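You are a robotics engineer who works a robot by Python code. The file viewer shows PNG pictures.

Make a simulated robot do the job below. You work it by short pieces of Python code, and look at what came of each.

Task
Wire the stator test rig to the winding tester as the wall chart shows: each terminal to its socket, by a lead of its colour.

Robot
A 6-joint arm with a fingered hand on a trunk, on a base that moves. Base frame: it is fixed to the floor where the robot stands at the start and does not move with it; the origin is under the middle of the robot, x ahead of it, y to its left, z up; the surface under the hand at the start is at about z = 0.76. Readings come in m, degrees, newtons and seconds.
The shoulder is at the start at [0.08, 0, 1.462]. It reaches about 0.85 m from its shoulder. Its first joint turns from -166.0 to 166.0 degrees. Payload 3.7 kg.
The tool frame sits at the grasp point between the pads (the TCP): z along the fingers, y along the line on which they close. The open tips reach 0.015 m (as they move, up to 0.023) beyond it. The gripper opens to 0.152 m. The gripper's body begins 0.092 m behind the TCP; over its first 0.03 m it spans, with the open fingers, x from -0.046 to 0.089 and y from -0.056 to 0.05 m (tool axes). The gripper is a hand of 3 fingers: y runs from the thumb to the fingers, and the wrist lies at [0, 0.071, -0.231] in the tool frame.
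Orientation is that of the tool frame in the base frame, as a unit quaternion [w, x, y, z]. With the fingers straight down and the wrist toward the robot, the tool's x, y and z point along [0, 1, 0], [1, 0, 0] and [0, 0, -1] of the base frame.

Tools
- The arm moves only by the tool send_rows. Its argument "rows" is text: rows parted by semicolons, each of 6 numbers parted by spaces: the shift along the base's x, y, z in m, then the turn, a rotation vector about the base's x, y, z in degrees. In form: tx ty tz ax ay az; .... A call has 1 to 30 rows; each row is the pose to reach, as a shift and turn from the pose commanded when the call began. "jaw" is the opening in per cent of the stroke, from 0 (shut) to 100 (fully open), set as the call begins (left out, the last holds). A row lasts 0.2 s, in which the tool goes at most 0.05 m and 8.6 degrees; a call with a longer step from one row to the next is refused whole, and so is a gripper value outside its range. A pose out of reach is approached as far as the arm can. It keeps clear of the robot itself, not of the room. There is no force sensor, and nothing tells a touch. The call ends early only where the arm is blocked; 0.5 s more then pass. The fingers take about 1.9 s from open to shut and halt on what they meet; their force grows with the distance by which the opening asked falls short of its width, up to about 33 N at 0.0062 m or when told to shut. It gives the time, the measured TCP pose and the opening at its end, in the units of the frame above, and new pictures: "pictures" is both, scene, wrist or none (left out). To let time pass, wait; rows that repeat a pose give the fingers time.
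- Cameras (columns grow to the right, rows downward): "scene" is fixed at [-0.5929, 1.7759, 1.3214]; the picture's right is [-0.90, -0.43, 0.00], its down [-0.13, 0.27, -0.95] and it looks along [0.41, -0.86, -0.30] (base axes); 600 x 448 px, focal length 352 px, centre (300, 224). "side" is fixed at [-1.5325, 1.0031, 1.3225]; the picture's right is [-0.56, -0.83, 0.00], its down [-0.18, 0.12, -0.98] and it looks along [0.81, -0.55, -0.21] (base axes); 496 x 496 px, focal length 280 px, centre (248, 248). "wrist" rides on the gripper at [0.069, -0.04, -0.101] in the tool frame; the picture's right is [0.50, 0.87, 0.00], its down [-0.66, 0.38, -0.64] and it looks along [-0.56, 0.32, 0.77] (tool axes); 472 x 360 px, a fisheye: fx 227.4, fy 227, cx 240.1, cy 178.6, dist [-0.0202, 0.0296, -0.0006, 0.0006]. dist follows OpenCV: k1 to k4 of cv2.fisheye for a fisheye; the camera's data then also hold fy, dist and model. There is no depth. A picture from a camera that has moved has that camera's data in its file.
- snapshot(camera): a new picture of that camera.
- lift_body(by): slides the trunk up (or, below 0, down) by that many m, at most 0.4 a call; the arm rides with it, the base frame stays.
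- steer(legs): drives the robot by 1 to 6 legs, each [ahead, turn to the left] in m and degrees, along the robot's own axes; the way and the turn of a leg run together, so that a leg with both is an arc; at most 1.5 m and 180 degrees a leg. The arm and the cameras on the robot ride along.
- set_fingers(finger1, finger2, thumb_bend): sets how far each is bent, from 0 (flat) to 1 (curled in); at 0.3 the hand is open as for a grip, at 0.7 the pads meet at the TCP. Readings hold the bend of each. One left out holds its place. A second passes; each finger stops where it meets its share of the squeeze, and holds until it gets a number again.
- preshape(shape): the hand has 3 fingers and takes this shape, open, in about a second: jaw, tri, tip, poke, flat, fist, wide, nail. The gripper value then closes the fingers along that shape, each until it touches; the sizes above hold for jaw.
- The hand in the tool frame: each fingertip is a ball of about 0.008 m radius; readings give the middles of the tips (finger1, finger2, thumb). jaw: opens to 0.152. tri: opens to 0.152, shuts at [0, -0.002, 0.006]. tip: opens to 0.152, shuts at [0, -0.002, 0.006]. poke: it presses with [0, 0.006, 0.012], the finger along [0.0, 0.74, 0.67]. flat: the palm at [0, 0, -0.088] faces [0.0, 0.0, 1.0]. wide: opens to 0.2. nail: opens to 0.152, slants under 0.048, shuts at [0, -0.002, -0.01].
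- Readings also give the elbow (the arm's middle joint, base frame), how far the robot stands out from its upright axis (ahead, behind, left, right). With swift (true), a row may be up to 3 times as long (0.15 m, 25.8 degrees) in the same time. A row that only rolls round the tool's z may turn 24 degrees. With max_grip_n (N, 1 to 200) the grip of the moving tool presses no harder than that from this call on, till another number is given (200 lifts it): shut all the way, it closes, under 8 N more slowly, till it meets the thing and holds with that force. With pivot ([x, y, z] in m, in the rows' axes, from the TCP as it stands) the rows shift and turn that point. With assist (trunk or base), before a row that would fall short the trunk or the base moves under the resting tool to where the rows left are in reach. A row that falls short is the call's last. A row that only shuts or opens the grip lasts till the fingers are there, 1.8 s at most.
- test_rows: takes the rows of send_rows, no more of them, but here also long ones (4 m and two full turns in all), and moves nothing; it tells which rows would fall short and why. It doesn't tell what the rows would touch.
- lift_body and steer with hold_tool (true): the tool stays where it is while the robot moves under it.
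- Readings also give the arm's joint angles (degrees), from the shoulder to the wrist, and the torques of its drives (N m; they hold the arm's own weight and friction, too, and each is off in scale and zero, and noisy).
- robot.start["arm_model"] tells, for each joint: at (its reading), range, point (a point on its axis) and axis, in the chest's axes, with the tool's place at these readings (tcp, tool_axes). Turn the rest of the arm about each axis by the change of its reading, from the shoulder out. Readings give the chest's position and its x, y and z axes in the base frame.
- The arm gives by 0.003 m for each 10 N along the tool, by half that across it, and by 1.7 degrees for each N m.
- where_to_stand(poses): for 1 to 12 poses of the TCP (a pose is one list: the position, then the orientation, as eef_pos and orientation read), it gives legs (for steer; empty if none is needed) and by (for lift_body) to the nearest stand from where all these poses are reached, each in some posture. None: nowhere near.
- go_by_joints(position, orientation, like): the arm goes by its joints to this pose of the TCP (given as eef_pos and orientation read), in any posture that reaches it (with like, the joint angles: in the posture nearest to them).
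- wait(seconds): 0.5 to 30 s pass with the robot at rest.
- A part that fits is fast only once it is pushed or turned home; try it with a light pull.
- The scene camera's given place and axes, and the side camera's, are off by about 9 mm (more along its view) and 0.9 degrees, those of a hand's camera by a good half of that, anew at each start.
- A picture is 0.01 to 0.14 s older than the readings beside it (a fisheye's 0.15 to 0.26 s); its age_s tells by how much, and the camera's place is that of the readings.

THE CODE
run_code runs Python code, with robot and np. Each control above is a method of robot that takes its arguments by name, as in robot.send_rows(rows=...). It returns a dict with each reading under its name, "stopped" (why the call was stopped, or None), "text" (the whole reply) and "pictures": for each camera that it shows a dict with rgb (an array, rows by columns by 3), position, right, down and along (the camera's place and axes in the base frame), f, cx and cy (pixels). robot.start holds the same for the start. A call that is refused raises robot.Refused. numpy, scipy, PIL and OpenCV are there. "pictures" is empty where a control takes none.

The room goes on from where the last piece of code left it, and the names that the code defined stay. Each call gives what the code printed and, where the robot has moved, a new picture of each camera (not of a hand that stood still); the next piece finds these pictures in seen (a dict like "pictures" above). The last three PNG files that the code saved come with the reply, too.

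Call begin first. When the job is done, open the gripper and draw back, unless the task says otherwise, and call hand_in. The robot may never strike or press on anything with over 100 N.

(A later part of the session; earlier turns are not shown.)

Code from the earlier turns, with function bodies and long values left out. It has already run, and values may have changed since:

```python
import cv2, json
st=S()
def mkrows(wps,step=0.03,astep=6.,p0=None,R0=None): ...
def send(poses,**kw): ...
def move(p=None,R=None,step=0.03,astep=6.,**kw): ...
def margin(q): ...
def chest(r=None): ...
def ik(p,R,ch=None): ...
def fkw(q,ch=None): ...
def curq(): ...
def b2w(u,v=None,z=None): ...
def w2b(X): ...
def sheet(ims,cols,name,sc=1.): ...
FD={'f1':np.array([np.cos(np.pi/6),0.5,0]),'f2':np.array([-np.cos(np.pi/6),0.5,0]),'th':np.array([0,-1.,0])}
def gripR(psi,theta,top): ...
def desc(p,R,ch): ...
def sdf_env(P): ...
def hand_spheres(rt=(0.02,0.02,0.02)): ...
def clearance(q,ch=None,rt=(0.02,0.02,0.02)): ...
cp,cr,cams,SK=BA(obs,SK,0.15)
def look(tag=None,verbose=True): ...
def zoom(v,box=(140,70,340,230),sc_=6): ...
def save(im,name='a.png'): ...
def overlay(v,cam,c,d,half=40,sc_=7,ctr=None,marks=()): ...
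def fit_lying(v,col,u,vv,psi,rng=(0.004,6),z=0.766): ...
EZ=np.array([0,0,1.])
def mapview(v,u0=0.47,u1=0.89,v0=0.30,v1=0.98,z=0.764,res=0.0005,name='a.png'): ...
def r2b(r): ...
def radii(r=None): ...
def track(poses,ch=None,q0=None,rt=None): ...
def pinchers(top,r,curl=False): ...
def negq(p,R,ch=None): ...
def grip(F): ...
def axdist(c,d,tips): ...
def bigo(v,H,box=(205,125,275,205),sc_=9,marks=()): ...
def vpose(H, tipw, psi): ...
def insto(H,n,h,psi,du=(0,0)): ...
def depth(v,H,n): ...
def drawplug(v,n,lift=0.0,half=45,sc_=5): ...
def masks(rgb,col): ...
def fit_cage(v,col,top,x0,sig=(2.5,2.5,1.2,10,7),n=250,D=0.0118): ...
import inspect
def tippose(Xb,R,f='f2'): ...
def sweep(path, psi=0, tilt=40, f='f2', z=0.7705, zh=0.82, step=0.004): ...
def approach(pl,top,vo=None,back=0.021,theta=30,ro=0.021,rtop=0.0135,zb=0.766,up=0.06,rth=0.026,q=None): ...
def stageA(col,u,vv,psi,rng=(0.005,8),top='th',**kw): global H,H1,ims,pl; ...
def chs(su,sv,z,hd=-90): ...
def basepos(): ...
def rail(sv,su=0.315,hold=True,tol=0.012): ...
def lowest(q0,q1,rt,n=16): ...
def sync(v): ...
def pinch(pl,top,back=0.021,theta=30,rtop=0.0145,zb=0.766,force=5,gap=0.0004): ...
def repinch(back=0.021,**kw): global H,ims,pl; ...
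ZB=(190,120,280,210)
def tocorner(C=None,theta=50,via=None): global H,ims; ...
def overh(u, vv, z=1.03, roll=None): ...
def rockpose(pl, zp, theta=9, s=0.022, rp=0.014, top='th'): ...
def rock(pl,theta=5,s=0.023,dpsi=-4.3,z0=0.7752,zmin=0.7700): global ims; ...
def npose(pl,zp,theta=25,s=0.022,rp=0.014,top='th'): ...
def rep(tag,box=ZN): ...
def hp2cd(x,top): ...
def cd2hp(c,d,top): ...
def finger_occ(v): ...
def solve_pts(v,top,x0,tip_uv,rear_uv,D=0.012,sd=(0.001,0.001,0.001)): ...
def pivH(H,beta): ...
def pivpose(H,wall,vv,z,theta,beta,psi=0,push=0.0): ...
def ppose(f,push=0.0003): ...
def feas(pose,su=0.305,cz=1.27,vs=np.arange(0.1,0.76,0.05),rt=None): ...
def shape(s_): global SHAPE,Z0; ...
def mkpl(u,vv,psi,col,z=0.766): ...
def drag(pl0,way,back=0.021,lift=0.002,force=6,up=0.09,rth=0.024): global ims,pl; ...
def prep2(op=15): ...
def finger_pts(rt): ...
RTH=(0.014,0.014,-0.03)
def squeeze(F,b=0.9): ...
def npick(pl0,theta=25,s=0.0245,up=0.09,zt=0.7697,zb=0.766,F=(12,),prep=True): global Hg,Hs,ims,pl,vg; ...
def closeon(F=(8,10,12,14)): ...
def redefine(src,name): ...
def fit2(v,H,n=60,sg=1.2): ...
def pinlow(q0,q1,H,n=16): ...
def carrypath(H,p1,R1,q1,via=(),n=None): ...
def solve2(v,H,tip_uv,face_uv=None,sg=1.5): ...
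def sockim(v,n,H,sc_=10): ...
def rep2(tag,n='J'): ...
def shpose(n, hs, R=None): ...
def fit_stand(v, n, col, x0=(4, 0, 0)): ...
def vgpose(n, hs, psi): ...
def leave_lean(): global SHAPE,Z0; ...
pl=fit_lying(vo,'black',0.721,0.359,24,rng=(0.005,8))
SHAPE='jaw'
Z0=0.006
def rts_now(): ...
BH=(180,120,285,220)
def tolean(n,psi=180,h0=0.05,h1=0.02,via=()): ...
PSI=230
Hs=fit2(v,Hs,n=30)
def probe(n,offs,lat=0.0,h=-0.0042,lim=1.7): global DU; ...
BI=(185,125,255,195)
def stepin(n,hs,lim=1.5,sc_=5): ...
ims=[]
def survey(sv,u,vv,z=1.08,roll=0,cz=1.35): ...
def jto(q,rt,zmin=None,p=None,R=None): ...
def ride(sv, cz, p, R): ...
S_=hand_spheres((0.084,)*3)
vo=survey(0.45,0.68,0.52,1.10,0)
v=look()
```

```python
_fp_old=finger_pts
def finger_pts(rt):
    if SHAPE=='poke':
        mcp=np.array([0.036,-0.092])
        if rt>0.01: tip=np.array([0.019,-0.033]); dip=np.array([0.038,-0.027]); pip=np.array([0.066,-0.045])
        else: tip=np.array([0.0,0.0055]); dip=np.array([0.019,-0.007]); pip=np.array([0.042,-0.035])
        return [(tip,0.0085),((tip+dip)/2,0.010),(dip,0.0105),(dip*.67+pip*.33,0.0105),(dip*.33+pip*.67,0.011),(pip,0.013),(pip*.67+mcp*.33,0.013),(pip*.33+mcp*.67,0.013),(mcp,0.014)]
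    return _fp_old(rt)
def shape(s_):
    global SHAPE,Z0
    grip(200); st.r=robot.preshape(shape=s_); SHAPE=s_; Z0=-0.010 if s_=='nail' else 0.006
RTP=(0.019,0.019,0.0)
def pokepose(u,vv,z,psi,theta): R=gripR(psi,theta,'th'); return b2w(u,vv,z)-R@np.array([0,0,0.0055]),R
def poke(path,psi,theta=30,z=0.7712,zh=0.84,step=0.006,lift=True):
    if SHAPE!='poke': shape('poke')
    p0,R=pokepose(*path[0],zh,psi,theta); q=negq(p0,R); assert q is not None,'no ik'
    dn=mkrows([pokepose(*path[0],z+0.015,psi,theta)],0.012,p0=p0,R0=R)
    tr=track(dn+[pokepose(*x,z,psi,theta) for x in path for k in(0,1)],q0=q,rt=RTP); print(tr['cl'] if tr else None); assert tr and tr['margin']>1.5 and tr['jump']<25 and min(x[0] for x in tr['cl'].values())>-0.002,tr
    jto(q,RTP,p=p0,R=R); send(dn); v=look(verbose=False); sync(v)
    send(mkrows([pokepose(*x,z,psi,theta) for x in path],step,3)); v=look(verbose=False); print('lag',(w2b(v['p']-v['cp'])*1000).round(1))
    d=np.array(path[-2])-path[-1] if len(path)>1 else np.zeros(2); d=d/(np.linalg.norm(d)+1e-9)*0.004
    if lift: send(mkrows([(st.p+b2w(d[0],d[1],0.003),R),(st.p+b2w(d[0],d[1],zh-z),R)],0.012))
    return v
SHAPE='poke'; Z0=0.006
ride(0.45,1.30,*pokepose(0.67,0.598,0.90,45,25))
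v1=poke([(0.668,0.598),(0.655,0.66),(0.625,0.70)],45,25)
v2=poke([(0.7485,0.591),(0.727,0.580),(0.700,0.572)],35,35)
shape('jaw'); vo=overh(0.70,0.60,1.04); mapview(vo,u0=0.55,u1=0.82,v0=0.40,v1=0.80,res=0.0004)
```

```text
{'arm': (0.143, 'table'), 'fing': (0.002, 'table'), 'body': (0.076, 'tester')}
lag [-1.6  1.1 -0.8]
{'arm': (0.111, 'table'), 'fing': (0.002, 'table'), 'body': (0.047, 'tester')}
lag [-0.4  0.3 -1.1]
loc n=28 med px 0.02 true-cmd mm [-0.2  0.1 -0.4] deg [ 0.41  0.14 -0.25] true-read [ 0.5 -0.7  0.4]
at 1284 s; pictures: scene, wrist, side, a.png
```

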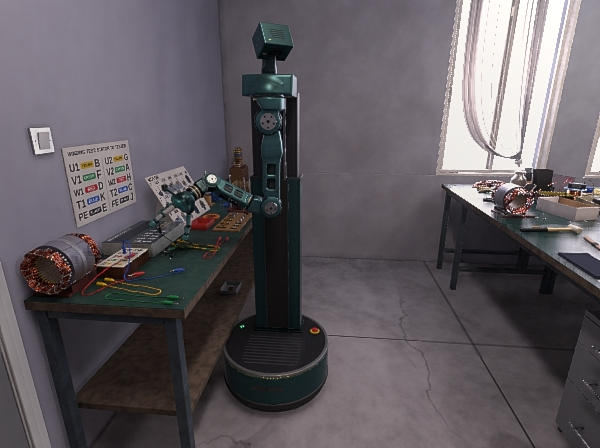

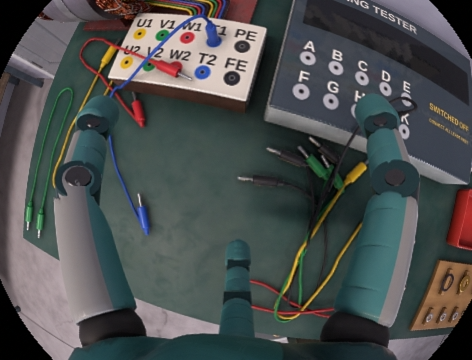

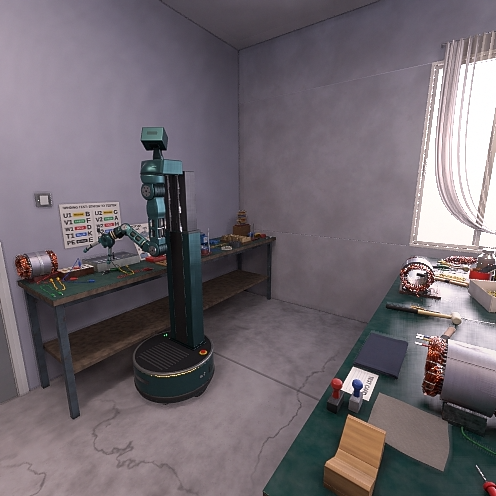

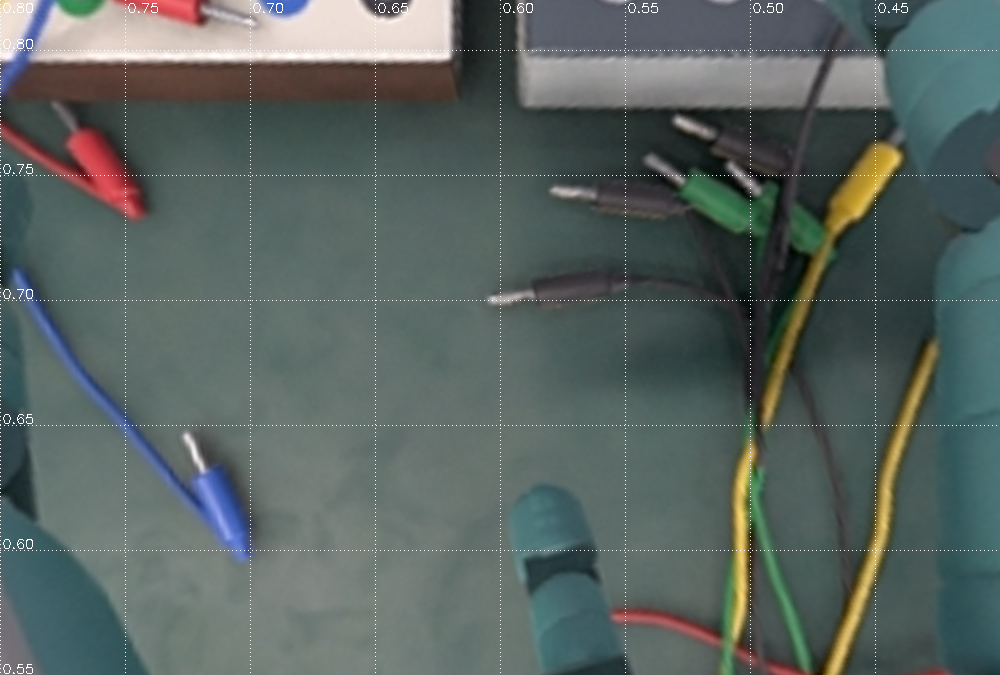

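```python
RTD=(0.018,0.018,-0.03)
def dpose(pl,z,theta=5,s=0.016):
    R=gripR(pl['psi'],theta,'th'); p=pl['c']-pl['d']*s-R@(-FD['th']*0.007+EZ*0.0065); p[2]=z-(R@(-FD['th']*0.007+EZ*0.0065))[2]; return p,R
def prepd():
    shape('jaw'); st.r=robot.set_fingers(thumb_bend=1.0,finger1=0.55,finger2=0.55); st.r=robot.set_fingers(thumb_bend=1.0); st.r=robot.set_fingers(finger1=float(r2b(0.0175)),finger2=float(r2b(0.0175)))
def drag2(pl0,way,s=0.016,theta=5,F=10,zh=0.86,z=0.7712,lift=0.0008,prep=True):
    global pl,ims
    pl=pl0
    if prep: prepd()
    p0,R=dpose(pl,zh,theta,s); q=negq(p0,R); assert q is not None,'no ik'
    dn=mkrows([dpose(pl,0.788,theta,s)],0.012,p0=p0,R0=R); wp=[dpose(mkpl(*w_,pl['col']),z+lift,theta,s) for w_ in way]
    tr=track(dn+mkrows(wp,0.01,5,p0=dpose(pl,z,theta,s)[0],R0=R),q0=q,rt=RTD); print(tr); assert tr and tr['margin']>1.5 and tr['jump']<25 and min(x[0] for x in tr['cl'].values())>-0.002
    jto(q,RTD,p=p0,R=R); send(dn); v=look(verbose=False); sync(v)
    pl=fit_lying(v,pl['col'],pl['b'][0],pl['b'][1],pl['psi'],rng=(0.003,5)); print('plug',pl['b'].round(4),round(pl['psi'],1),round(pl['score']),v['nf']); ims=[overlay(v,v['cam'],pl['c'],pl['d'],45,4)]
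    move(*dpose(pl,0.778,theta,s),step=0.005,astep=3); v=look(verbose=False); sync(v); move(*dpose(pl,z,theta,s),step=0.004)
    for i in range(3):
        grip(F+2*i); pinchers('th',0.007); r_=radii()
        if r_[0][0]+r_[1][0]<29.5: break
        move(st.p+[0,0,0.0004])
    v=look(verbose=False); print(radii()[:2]); ims.append(zoom(v,ZB,4))
    send(mkrows([(st.p+[0,0,lift],st.R)]+wp,0.007,3)); v=look(verbose=False); print(radii()[:2]); ims.append(zoom(v,ZB,4))
    grip(200); pinchers('th',0.0185); move(st.p+[0,0,0.06],step=0.012); sheet(ims,3,'b.png')
pl=fit_lying(vo,'black',0.703,0.586,99,rng=(0.004,6)); print(pl['b'].round(4),round(pl['psi'],1),round(pl['score']))
print(' '*3,''.join('%4d'%(100*x) for x in np.arange(0.1,0.76,0.05)))
for w_ in (pl,mkpl(0.70,0.64,60,'black')): print('   ',feas(dpose(w_,0.771),cz=1.30)); print('   ',feas(dpose(w_,0.86),cz=1.30))
drag2(pl,[(0.695,0.62,90),(0.70,0.645,65)])
prep2(); v=look(); vo=v; mapview(vo,u0=0.55,u1=0.82,v0=0.40,v1=0.80,res=0.0005)
```

```text
[0.7023 0.5875 0.766 ] 98.4 37
      10  15  20  25  30  35  40  45  50  55  60  65  70  75
       .   . 105 106 105 102  98  94  90  84   .   .   .   .
       . 118 119 118 117 115 112   .   .   .   .   .   .   .
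       .   . 159 155 151 146 141 135 128 122 116 110 104  98
       .   . 164 161 157 153 149 144 139 133 128 123 117   .
{'margin': np.float64(5.0), 'jump': np.float64(5.6), 'q': array([ 73.,  11.,   0.,  93.,  33., -73., 131.]), 'cl': {'arm': (0.14, 'tester'), 'fing': (0.002, 'table'), 'body': (0.056, 'tester')}}
plug [0.7023 0.5878 0.766 ] 97.7 16 3
[(12.0, 7.5), (12.8, 7.7)]
[(11.9, 8.1), (13.1, 8.7)]
loc n=0  true-cmd mm [ 0.8 -1.7  0.5] deg [ 0.14 -0.08  0.29] true-read [0. 0. 0.]
at 1312 s; pictures: scene, wrist, side, b.png, a.png
```

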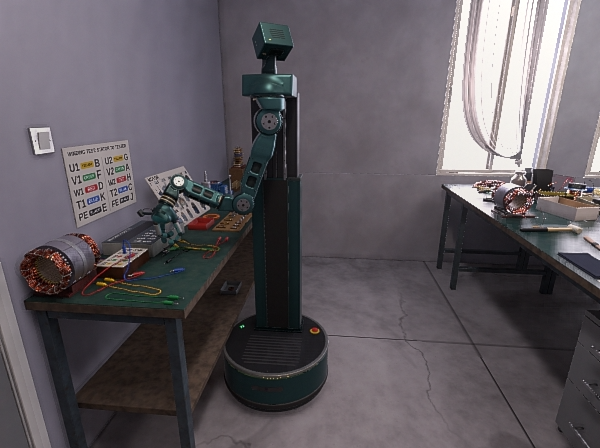

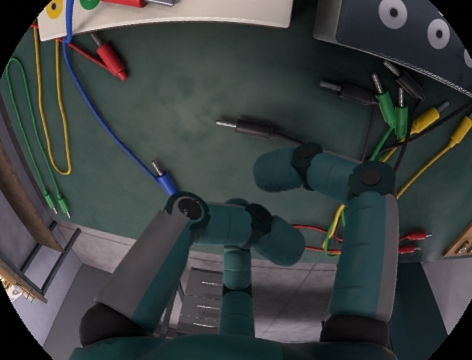

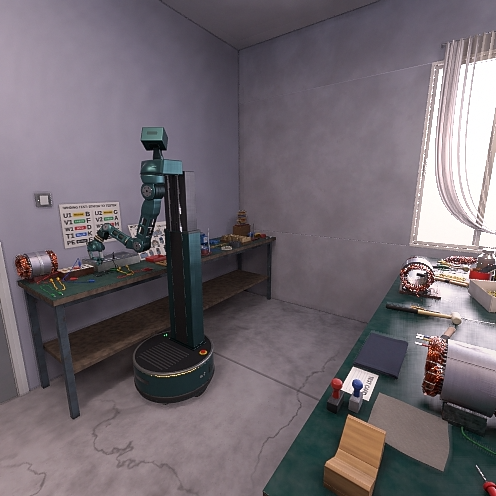

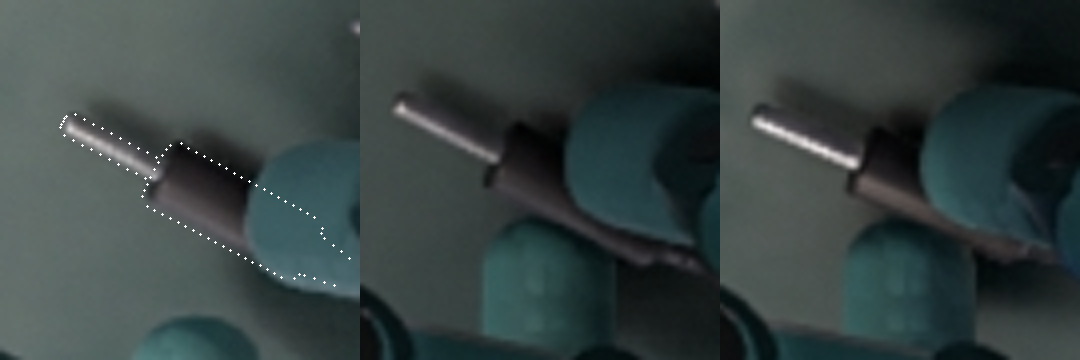

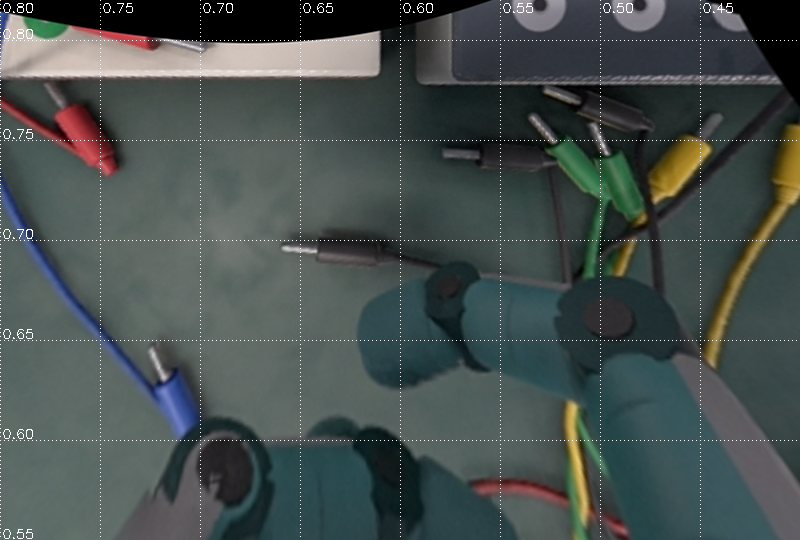

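```python
import inspect
print(basepos(),curq(),w2b(st.p))
```

```text
    closeon(); v=look(verbose=False); ims.append(zoom(v,(185,125,275,215),4))
    v2=dict(v,p=v['cp'],cam=mkcam(v['cp'],v['R'])); pg=fit_multi([v2],pl['col'],pl,zb); xg=cd2hp(v['R'].T@(pg['c']-v['cp']),v['R'].T@pg['d'],'th'); print('on table',xg.round(1),round(pg['score']))
    c,d,P=hp2cd(xg,'th'); Hg=dict(x=xg,c=c,d=d,P=P,tip=c+d*NL,col=pl['col'],top='th')
    move(st.p+[0,0,0.012],step=0.004)
    for f in F: squeeze(f,0.95)
    vg=look(verbose=False); print(radii()); ims.append(zoom(vg,(185,125,275,215),4)); sheet(ims,4,'b.png')
    Hg['g0']=float(np.clip(xg[4],-3,3)); x=Hg['x']+[-6,0,4,-6,0]; Hs=fit2(vg,dict(Hg,x=x),n=100); save(bigo(vg,Hs,BH,7),'a.png')

            if -dv[2]/np.linalg.norm(dv)<EMIN: continue
            h=(T.shape[0]//2)*0.0004
            o=subpix(cv2.matchTemplate(patch(v,cam,c,h+(srch if it==0 else 0.002),0.0004),T,cv2.TM_CCOEFF_NORMED))
            if o and o[2]>thr: Xs.append(c); uvs.append(proj(cam,c+b2w(-o[0]*0.0004,-o[1]*0.0004,0)))
        if len(Xs)<2: break
        Xs=np.array(Xs); uvs=np.array(uvs)
{'u': np.float64(0.309), 'v': np.float64(0.37), 'hd': 89.7, 'su': np.float64(0.309), 'sv': np.float64(0.451), 'z': np.float64(1.302)} [ 73.64705086  13.37859181   0.         102.92603043  32.22200625
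 -83.9042586  137.47762218] [0.69594576 0.63630565 0.83908536]
at 1312 s; pictures: none, as the robot has not moved
```

```python
vo=look(); mapview(vo,u0=0.56,u1=0.80,v0=0.50,v1=0.78,res=0.0004)
pl=fit_lying(vo,'black',0.695,0.641,86,rng=(0.006,10)); print(pl['b'],pl['psi'],pl['score'])
save(overlay(vo,vo['cam'],pl['c'],pl['d'],45,6),'b.png')
print(' '*8+''.join('%4d'%(100*x) for x in np.arange(0.1,0.76,0.05)))
print('pick    '+feas(npose(pl,0.772,25,0.0245),cz=1.30))
for psi in (130,140,150,160): print('PE',psi,' '+feas(insto(Hs,'PE',0,psi),cz=1.33))
print(Hs['x'])
```

```text
loc n=0  true-cmd mm [ 0.8 -1.7  0.4] deg [ 0.14 -0.08  0.29] true-read [0. 0. 0.]
[0.69583833 0.64150834 0.766     ] 85.82938816160839 17.95367431640625
          10  15  20  25  30  35  40  45  50  55  60  65  70  75
pick       .   .  96  99  99  98  96  93  90  86  81  76   .   .
PE 130     .   .   .   .   .   .   .   .  85  77  70  64  57  50
PE 140     .   .   .   .   .   .   .  78  71  64  57  50  43  36
PE 150     .   .   .   .   .   .  72  65  58  51  44  36  28  20
PE 160     .   .   .   .   .  65  58  51  44  37  29  21  13   5
[-1.42135026e+01  2.54930002e-04  2.90459293e+01  6.67235301e+01
 -2.06053965e+00]
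at 1312 s; pictures: scene, wrist, side, a.png, b.png
```

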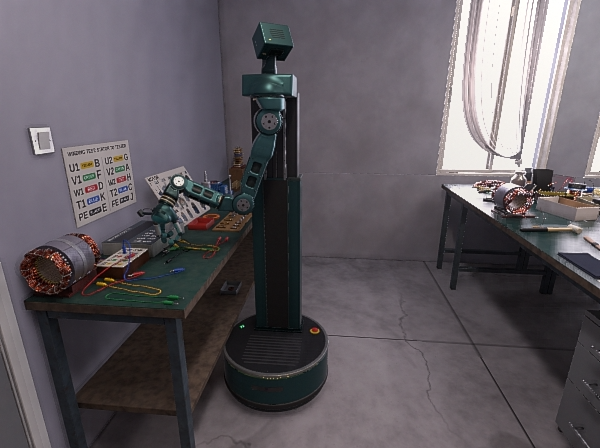

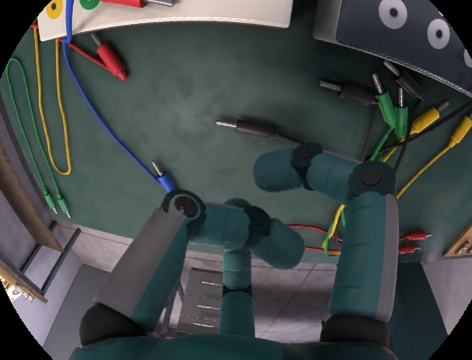

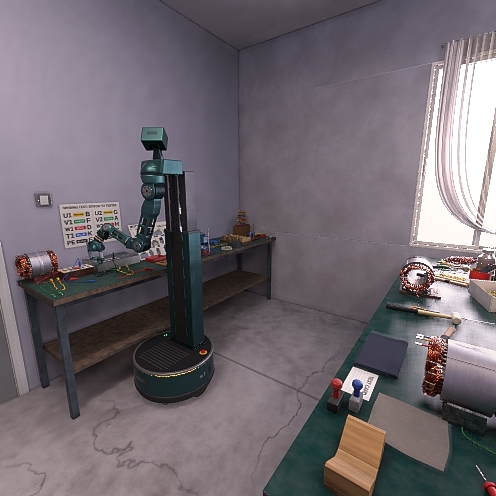

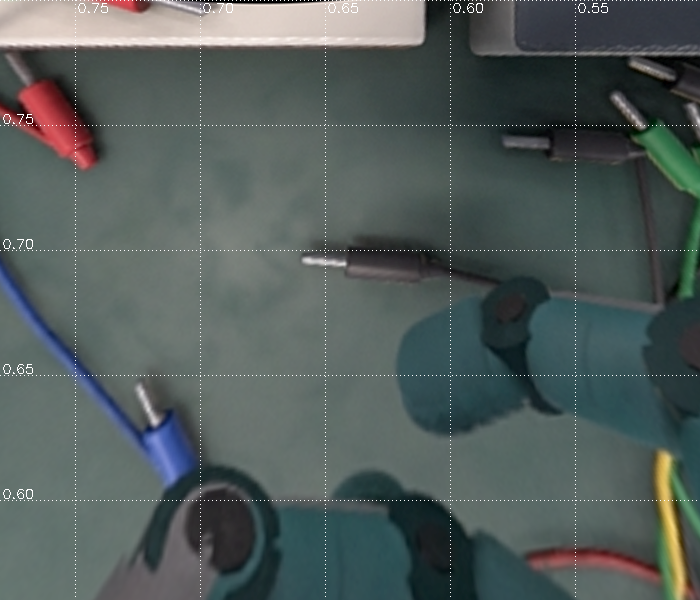

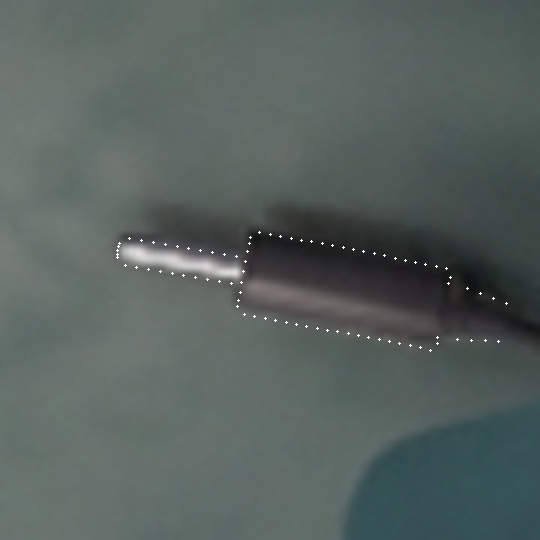

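```python
ride(0.53,1.30,*npose(pl,0.92,25,0.0245)); print(basepos(),curq().round(0))
npick(pl,theta=25,up=0.10,prep=False,F=(14,22,33),zt=0.7694); print(Hs['x'])
```

```text
base {'u': 0.315, 'v': 0.447, 'hd': 86.0, 'su': 0.32, 'sv': 0.532, 'z': 1.301}
{'u': np.float64(0.315), 'v': np.float64(0.446), 'hd': 86.0, 'su': np.float64(0.321), 'sv': np.float64(0.53), 'z': np.float64(1.301)} [  96.   16.    0.  106.   71. -108.  118.]
{'margin': np.float64(10.5), 'jump': np.float64(3.3), 'q': array([ 96.,  12.,   0.,  79.,  65., -96.,  89.]), 'cl': {'arm': (0.103, 'tester'), 'fing': (0.002, 'table'), 'body': (0.044, 'tester')}}
plug [0.6956 0.6434 0.766 ] 84.4 11 nf 0
offset [0.2 0.3 0.1] plug [0.6948 0.6431 0.766 ] 84.7 15
lag 1.4 torque -0.9
 close 8 [(15.7, -8.5), (17.3, -9.9)]
 close 10 [(14.6, -7.8), (15.1, -8.6)]
 close 12 [(12.8, -5.7), (13.7, -7.0)]
on table [-4.2  1.6 25.8 65.  -2.6] 18
[(11.5, -0.5), (12.0, 0.6), (-29.0, -40.5)]
held [-11.6   0.   31.   58.   -2.6] 9 [(11.5, -0.5), (12.0, 0.6)]
[-1.16376566e+01  6.98448912e-04  3.09650407e+01  5.80239529e+01
 -2.56460458e+00]
at 1347 s; pictures: scene, wrist, side, b.png, a.png
```

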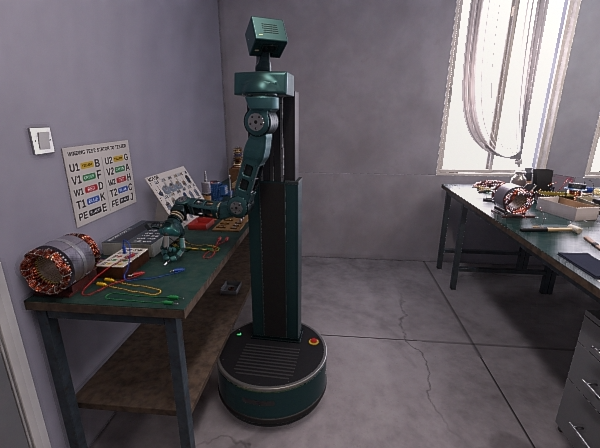

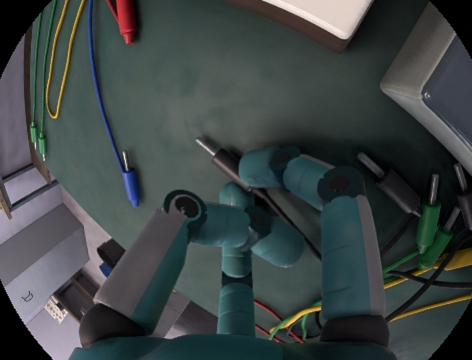

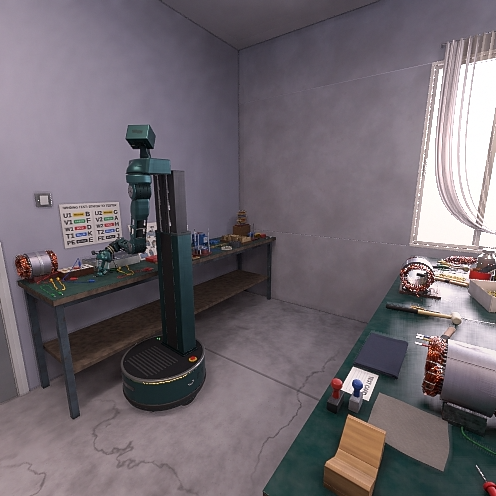

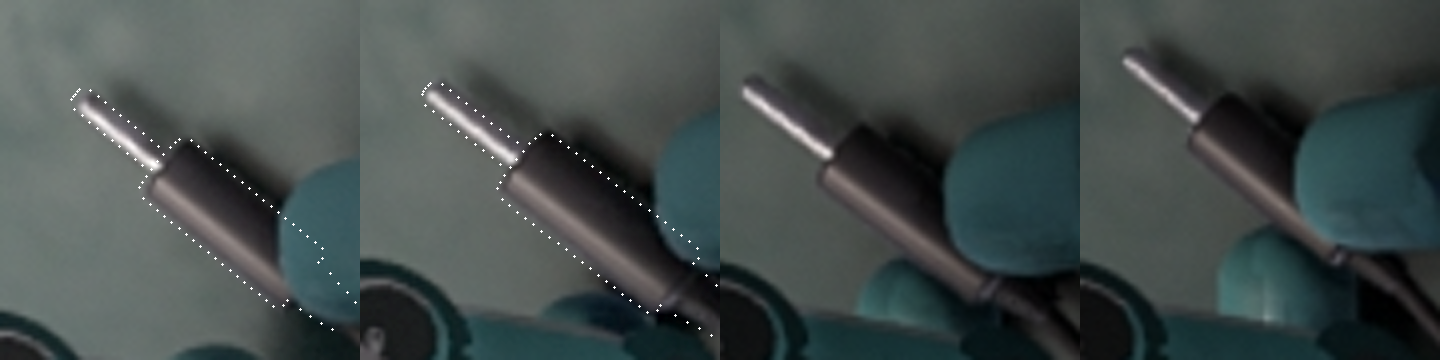

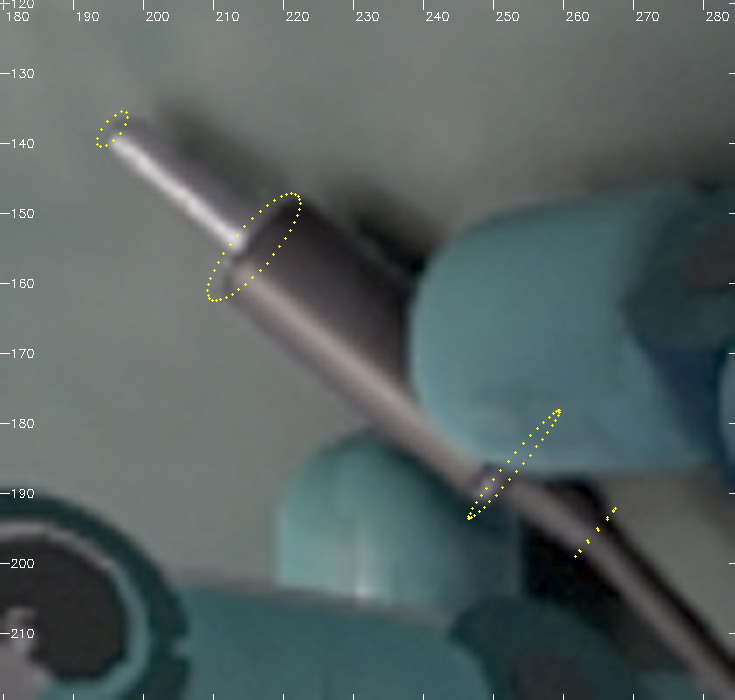

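```python
move(st.p+[0,0,0.085],step=0.008); v=look(); print(radii()); H2=fit2(v,Hs,n=60); save(bigo(v,H2,BH,7),'a.png')
for psi in (130,140,150): print(psi,desc(*insto(Hs,'PE',0,psi),chest()), desc(*insto(Hs,'PE',0.05,psi),chest()))
```

```text
loc n=2 med px 0.07 true-cmd mm [0.1 0.9 0. ] deg [ 0.15 -0.04 -0.62] true-read [-0.4 -0.1  1. ]
[(11.5, -0.5), (12.0, 0.6), (-28.8, -40.0)]
held [-12.1  -0.   31.1  58.8  -2.7] 13 [(11.5, -0.5), (12.0, 0.6)]
130 -16,-91,73 e69 -17,-101,70 e78
140 -14,-92,61 e78 -15,-101,58 e86
150 -12,-91,49 e85 -12,-101,47 e93
at 1350 s; pictures: scene, wrist, side, a.png
```

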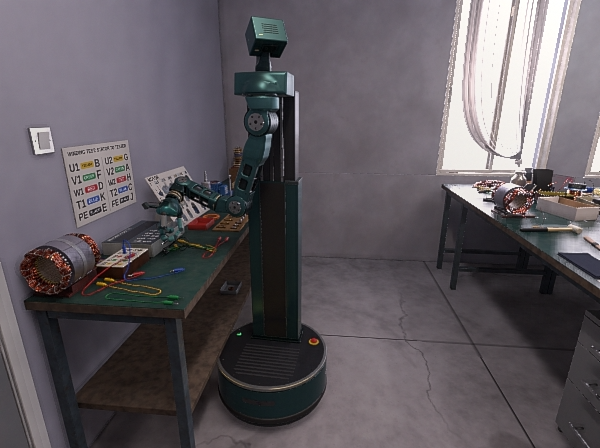

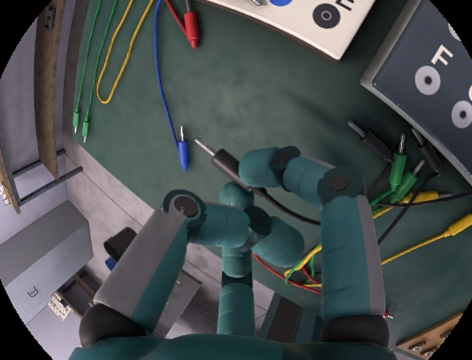

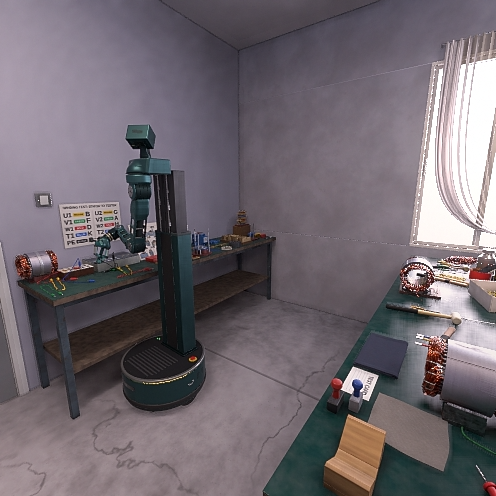

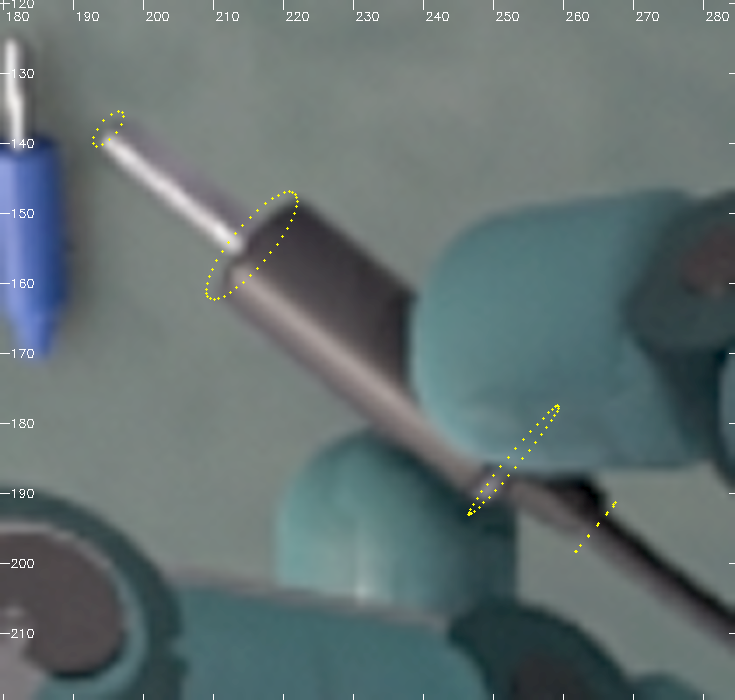

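```python
def dense(rt):
    S_=hand_spheres(rt); out=[S_[27:]]
    for k in range(3):
        F_=S_[9*k:9*k+9]; out+= [F_[:-1]+(F_[1:]-F_[:-1])*a for a in (0,0.33,0.66)]
    return np.vstack(out)
def plugcl(p,R,others,rt=None,top=0.045):
    S_=dense(rt or RTH); P=S_[:,:3]@R.T+p; o={}
    for n in others:
        z=np.clip(P[:,2]-SK[n][2],0,top); r=np.where(z<0.031,0.006,0.003)
        d=np.linalg.norm(P-(SK[n]+np.outer(z,[0,0,1])),axis=1)-r-S_[:,3]; o[n]=round(d.min()*1000,1)
    return o
for psi in range(110,260,10):
    p,R=insto(Hs,'PE',-0.019,psi); print(psi,plugcl(p,R,['T1','T2','FE','W2','A','F']),plugcl(p,R,['T1'],rt=(0.019,0.019,-0.03)),desc(p,R,chest()))
print(dense(RTH)[len(hand_spheres(RTH))-27:][:8].round(3))
```

```text
110 {'T1': np.float64(-1.0), 'T2': np.float64(8.0), 'FE': np.float64(-7.9), 'W2': np.float64(-6.6), 'A': np.float64(65.9), 'F': np.float64(60.8)} {'T1': np.float64(-1.0)} -18,-81,98 e36
120 {'T1': np.float64(2.5), 'T2': np.float64(-1.0), 'FE': np.float64(-5.4), 'W2': np.float64(-16.3), 'A': np.float64(61.1), 'F': np.float64(55.1)} {'T1': np.float64(4.8)} -17,-86,86 e53
130 {'T1': np.float64(-2.1), 'T2': np.float64(-10.5), 'FE': np.float64(0.9), 'W2': np.float64(-3.2), 'A': np.float64(55.8), 'F': np.float64(45.0)} {'T1': np.float64(0.1)} -16,-87,74 e65
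140 {'T1': np.float64(-7.3), 'T2': np.float64(-17.1), 'FE': np.float64(7.6), 'W2': np.float64(10.4), 'A': np.float64(50.5), 'F': np.float64(34.8)} {'T1': np.float64(-5.0)} -14,-88,62 e74
150 {'T1': np.float64(-11.8), 'T2': np.float64(-8.1), 'FE': np.float64(2.2), 'W2': np.float64(20.5), 'A': np.float64(45.2), 'F': np.float64(25.3)} {'T1': np.float64(-10.7)} -12,-87,49 e81
160 {'T1': np.float64(-7.6), 'T2': np.float64(1.3), 'FE': np.float64(-5.4), 'W2': np.float64(20.0), 'A': np.float64(37.8), 'F': np.float64(17.3)} {'T1': np.float64(-9.7)} -8,-87,37 e86
170 {'T1': np.float64(-2.0), 'T2': np.float64(9.7), 'FE': np.float64(-13.1), 'W2': np.float64(19.4), 'A': np.float64(27.9), 'F': np.float64(12.7)} {'T1': np.float64(-4.0)} -4,-86,23 e90
180 {'T1': np.float64(3.6), 'T2': np.float64(10.4), 'FE': np.float64(-15.0), 'W2': np.float64(18.6), 'A': np.float64(17.9), 'F': np.float64(12.2)} {'T1': np.float64(1.7)} 0,-86,9 e91
190 {'T1': np.float64(9.1), 'T2': np.float64(5.2), 'FE': np.float64(-7.5), 'W2': np.float64(21.0), 'A': np.float64(8.9), 'F': np.float64(11.1)} {'T1': np.float64(7.3)} 3,-87,-4 e91
200 {'T1': np.float64(14.5), 'T2': np.float64(3.1), 'FE': np.float64(0.2), 'W2': np.float64(26.6), 'A': np.float64(2.8), 'F': np.float64(9.8)} {'T1': np.float64(12.7)} 8,-88,-17 e89
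210 {'T1': np.float64(19.3), 'T2': np.float64(5.1), 'FE': np.float64(7.7), 'W2': np.float64(34.1), 'A': np.float64(2.4), 'F': np.float64(5.1)} {'T1': np.float64(17.6)} 11,-89,-31 e86
220 {'T1': np.float64(22.7), 'T2': np.float64(10.1), 'FE': np.float64(2.4), 'W2': np.float64(42.3), 'A': np.float64(3.0), 'F': np.float64(-5.8)} {'T1': np.float64(22.0)} 14,-90,-43 e81
230 {'T1': np.float64(25.2), 'T2': np.float64(16.1), 'FE': np.float64(-2.9), 'W2': np.float64(49.4), 'A': np.float64(4.1), 'F': np.float64(-12.3)} {'T1': np.float64(26.0)} 16,-91,-56 e74
240 {'T1': np.float64(27.6), 'T2': np.float64(22.1), 'FE': np.float64(-4.9), 'W2': np.float64(55.5), 'A': np.float64(6.9), 'F': np.float64(-12.9)} {'T1': np.float64(29.2)} 17,-90,-68 e65
250 {'T1': np.float64(29.7), 'T2': np.float64(27.8), 'FE': np.float64(-1.8), 'W2': np.float64(61.1), 'A': np.float64(1.0), 'F': np.float64(-5.2)} {'T1': np.float64(31.8)} 18,-89,-80 e53
[[ 0.012  0.007 -0.01   0.008]
 [ 0.021  0.012 -0.015  0.01 ]
 [ 0.03   0.017 -0.02   0.01 ]
 [ 0.037  0.021 -0.028  0.01 ]
 [ 0.044  0.026 -0.036  0.011]
 [ 0.051  0.03  -0.044  0.013]
 [ 0.045  0.026 -0.06   0.013]
 [ 0.038  0.022 -0.076  0.013]]
at 1350 s; pictures: none, as the robot has not moved
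```

```python
for psi in (115,118,120,122,125,180,185):
    p,R=insto(Hs,'PE',-0.019,psi); S_=dense(RTH); P=w2b(S_[:,:3]@R.T+p); lo=P[:,2]-S_[:,3]
    k=np.argsort(lo)[:1]
    red=[np.array([0.80,0.715,0.816])+np.array([np.cos(np.radians(-103)),np.sin(np.radians(-103)),0])*s for s in np.arange(-0.04,0.016,0.004)]
    d=min((np.linalg.norm(P-x,axis=1)-S_[:,3]-0.006).min() for x in red)
    print(psi,P[k].round(3),lo[k].round(4),'red %.1f'%(d*1000),plugcl(p,R,['T1']),[round(plugcl(*insto(Hs,'PE',h,psi),['T1'])['T1']) for h in (0.02,0.01,0,-0.01)])
save(zoom(seen['scene'],(90,220,230,320),6),'a.png')
```

```text
115 [[0.825 0.68  0.827]] [0.8137] red 5.6 {'T1': np.float64(2.0)} [11, 8, 5, 4]
118 [[0.822 0.679 0.827]] [0.8137] red 4.3 {'T1': np.float64(3.3)} [12, 9, 7, 4]
120 [[0.821 0.678 0.827]] [0.8137] red 3.6 {'T1': np.float64(2.5)} [13, 10, 6, 3]
122 [[0.82  0.677 0.827]] [0.8137] red 3.2 {'T1': np.float64(1.6)} [14, 12, 6, 2]
125 [[0.818 0.676 0.827]] [0.8137] red 3.2 {'T1': np.float64(0.3)} [16, 12, 5, 1]
180 [[0.799 0.635 0.827]] [0.8137] red 47.0 {'T1': np.float64(3.6)} [24, 17, 10, 6]
185 [[0.8   0.631 0.827]] [0.8137] red 46.7 {'T1': np.float64(6.4)} [25, 18, 12, 8]
at 1350 s; pictures: a.png
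```

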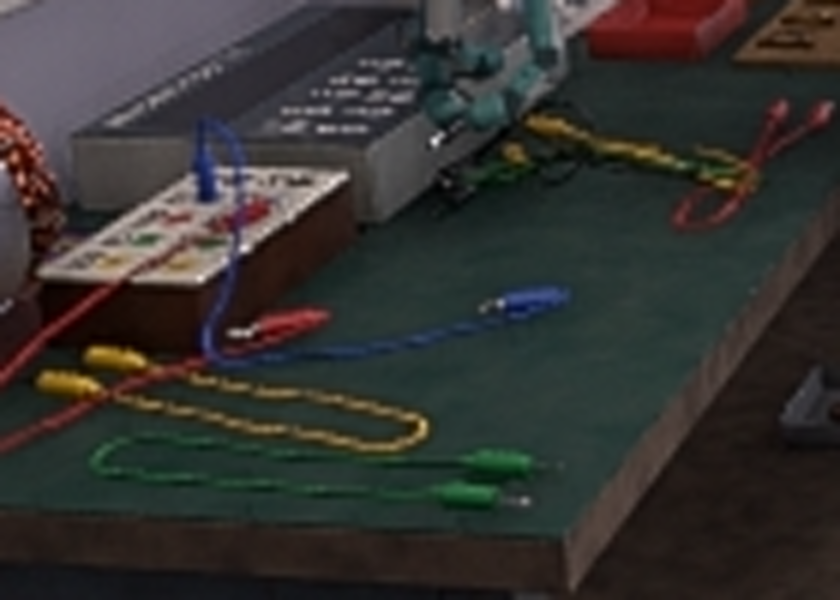

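```python
Hs=H2; PSI=119; DU=(0,0); tolean('PE',PSI,h0=0.06,h1=0.02,via=[(0.76,0.63,0.88)])
v=look(); print(radii())
if v['nf']>=5: sync(v)
save(sockim(v,'PE',Hs,7),'a.png'); save(zoom(seen['scene'],(90,220,230,320),6),'b.png')
```

```text
22 {'margin': np.float64(-3.8), 'jump': np.float64(6.1), 'q': array([ 57.,  36.,   0.,  56., -19., -88.,  87.]), 'cl': {'arm': (0.121, 'stator'), 'fing': (0.015, 'rig'), 'body': (-0.0, 'stator')}}
Traceback (most recent call last):
  File "code166", line 1, in <module>
    Hs=H2; PSI=119; DU=(0,0); tolean('PE',PSI,h0=0.06,h1=0.02,via=[(0.76,0.63,0.88)])
                              ~~~~~~^^^^^^^^^^^^^^^^^^^^^^^^^^^^^^^^^^^^^^^^^^^^^^^^^
  File "code145", line 4, in tolean
    tr=track(ps+[insto(Hs,n,-0.006,psi)],rt=RTH); print(len(ps),tr); assert tr and tr['margin']>2 and tr['jump']<20 and min(x[0] for x in tr['cl'].values())>0.002
                                                                            ^^^^^^^^^^^^^^^^^^^^^^^^^^^^^^^^^^^^^^^^^^^^^^^^^^^^^^^^^^^^^^^^^^^^^^^^^^^^^^^^^^^^^^
AssertionError
at 1350 s; pictures: none, as the robot has not moved
```

```python
for psi in (119,124,128):
  for h in (0.06,0.02,0,-0.019):
    p,R=insto(Hs,'PE',h,psi); q=negq(p,R); print(psi,h,q.round(0),round(margin(q),1),clearance(q,None,RTH))
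p,R=insto(Hs,'PE',0.06,119); q=negq(p,R); ps=carrypath(Hs,p,R,q,[(0.76,0.63,0.88)])
qq=curq()
for pp,RR in ps:
    qq=min(ik(pp,RR),key=lambda s_:np.abs(s_-qq).max()); print(qq.round(0),round(margin(qq),1))
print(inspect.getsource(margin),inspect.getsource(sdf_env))
```

```text
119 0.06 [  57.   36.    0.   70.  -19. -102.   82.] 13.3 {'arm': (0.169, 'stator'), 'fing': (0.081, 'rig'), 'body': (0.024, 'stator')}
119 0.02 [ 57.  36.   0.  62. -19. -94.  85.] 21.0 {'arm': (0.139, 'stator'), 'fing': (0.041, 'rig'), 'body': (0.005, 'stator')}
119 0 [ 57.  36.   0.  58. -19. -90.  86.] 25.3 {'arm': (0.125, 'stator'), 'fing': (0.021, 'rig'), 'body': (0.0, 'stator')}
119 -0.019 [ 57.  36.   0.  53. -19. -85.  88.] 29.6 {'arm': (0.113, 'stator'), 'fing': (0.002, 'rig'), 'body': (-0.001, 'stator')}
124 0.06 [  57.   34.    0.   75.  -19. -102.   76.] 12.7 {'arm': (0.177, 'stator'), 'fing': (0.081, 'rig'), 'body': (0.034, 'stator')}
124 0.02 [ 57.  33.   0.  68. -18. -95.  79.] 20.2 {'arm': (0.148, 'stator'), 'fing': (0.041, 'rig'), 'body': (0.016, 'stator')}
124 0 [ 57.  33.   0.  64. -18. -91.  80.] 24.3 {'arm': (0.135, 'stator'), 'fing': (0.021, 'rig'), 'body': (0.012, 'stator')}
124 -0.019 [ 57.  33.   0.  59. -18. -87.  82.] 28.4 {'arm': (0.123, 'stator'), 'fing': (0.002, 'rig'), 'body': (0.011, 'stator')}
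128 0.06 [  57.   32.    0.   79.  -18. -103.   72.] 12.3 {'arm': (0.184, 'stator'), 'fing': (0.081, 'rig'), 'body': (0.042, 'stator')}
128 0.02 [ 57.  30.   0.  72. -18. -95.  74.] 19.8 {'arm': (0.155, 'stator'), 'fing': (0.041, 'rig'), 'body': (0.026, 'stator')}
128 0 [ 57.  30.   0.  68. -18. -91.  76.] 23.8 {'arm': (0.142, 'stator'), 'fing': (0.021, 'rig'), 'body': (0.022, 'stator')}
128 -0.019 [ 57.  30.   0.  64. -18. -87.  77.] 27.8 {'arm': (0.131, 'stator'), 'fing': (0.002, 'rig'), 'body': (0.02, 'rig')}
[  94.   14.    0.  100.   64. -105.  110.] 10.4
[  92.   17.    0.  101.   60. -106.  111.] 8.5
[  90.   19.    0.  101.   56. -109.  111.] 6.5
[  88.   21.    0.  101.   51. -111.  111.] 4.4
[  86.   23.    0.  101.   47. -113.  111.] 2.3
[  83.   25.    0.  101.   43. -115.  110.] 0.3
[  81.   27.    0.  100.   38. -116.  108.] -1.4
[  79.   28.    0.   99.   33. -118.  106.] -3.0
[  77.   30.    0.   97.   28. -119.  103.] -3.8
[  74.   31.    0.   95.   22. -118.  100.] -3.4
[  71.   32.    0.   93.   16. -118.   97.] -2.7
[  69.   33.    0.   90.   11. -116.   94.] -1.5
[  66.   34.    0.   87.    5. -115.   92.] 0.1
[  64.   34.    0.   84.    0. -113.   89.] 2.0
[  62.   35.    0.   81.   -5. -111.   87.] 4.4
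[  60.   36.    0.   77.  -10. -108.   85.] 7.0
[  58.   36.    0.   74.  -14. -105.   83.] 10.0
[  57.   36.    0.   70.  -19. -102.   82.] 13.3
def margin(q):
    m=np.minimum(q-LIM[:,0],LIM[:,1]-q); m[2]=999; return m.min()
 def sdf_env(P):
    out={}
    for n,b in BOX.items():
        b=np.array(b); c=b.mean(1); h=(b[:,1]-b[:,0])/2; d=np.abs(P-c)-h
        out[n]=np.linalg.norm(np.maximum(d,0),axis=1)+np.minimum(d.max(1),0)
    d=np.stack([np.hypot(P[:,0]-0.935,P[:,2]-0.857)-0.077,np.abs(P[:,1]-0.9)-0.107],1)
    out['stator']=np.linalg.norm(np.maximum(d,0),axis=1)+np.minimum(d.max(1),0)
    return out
at 1350 s; pictures: none, as the robot has not moved
```

```python
b=basepos()
for cz in (1.30,1.33,1.36):
    ch=(chest()[0]+[0,0,cz-b['z']],chest()[1])
    print(cz,[ (h,desc(*insto(Hs,'PE',h,192),ch)) for h in (0.05,0,-0.02)], desc(st.p,st.R,ch))
p,R=insto(Hs,'PE',0.04,192); q=negq(p,R); ps=carrypath(Hs,p,R,q,[(0.76,0.63,0.86)])
print(track(ps,rt=RTH)); print(w2b(st.p+st.R@Hs['tip']))
```

```text
1.3 [(0.05, '5,-100,-5 e103'), (0, '5,-90,-6 e95'), (-0.02, '5,-86,-7 e91')] 68,-102,108 e99
1.33 [(0.05, '5,-94,-6 e98'), (0, '5,-84,-7 e90'), (-0.02, '5,-80,-7 e85')] 66,-100,102 e94
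1.36 [(0.05, '5,-88,-7 e93'), (0, '5,-77,-8 e83'), (-0.02, '5,-73,-8 e79')] 65,-98,96 e88
{'margin': np.float64(6.6), 'jump': np.float64(5.0), 'q': array([ 78.,  15.,   0., 102.,   5., -98.,  -6.]), 'cl': {'arm': (0.164, 'table'), 'fing': (0.059, 'tester'), 'body': (0.087, 'tester')}}
[0.69465642 0.66657332 0.8498721 ]
at 1350 s; pictures: none, as the robot has not moved
```

```python
PSI=192; DU=(0,0); tolean('PE',PSI,h0=0.04,h1=0.02,via=[(0.76,0.63,0.86)])
v=look(); print(radii())
if v['nf']>=5: sync(v)
save(sockim(v,'PE',Hs,7),'a.png')
```

```text
28 {'margin': np.float64(6.6), 'jump': np.float64(5.3), 'q': array([ 78.,  13.,   0.,  94.,   5., -89.,  -7.]), 'cl': {'arm': (0.164, 'table'), 'fing': (0.015, 'rig'), 'body': (0.044, 'tester')}}
loc n=18 med px 0.07 true-cmd mm [ 0.2 -1.  -0.3] deg [ 0.19  0.13 -0.28] true-read [ 0.4  0.3 -0.1]
[(11.5, -0.5), (12.0, 0.6), (-29.9, -40.2)]
at 1357 s; pictures: scene, wrist, side, a.png
```

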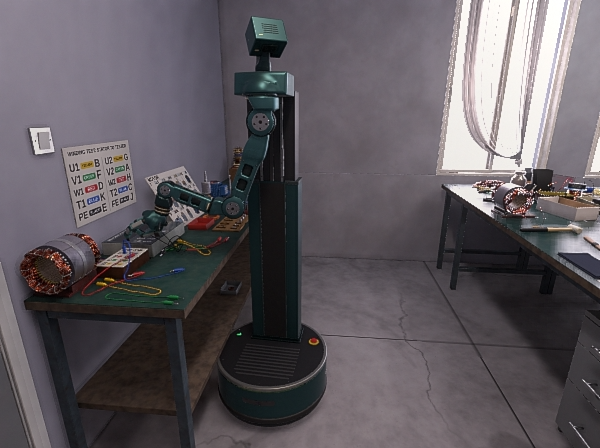

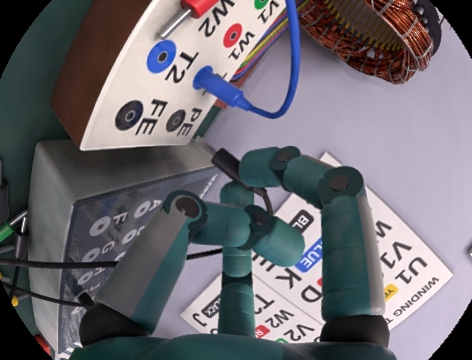

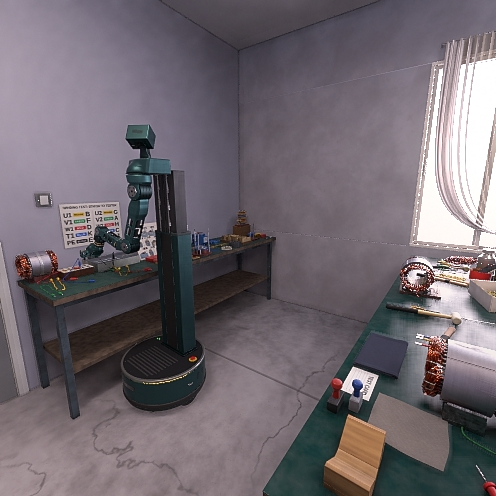

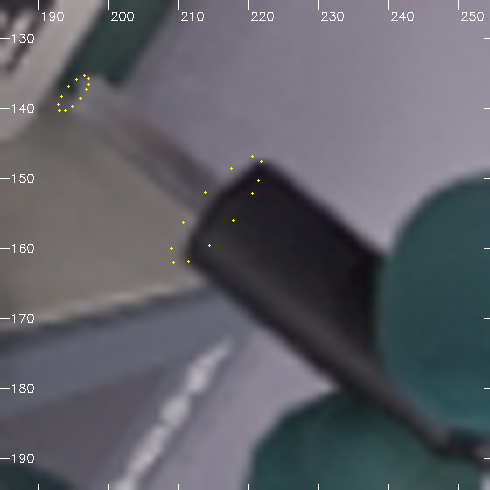

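```python
move(*insto(Hs,'PE',0.008,PSI),step=0.004); v=look(); sync(v); move(*insto(Hs,'PE',0.004,PSI),step=0.003); v=look(); sync(v); save(sockim(v,'PE',Hs,12),'a.png'); print(BI)
```

```text
loc n=13 med px 0.07 true-cmd mm [ 0.6  0.1 -0.2] deg [ 0.29 -0.31  0.19] true-read [ 0.2  0.1 -0. ]
loc n=11 med px 0.06 true-cmd mm [-0.3  0.3 -0.3] deg [-0.3   0.1   0.18] true-read [ 0.6 -0.3 -0.5]
(185, 125, 255, 195)
at 1359 s; pictures: scene, wrist, side, a.png
```

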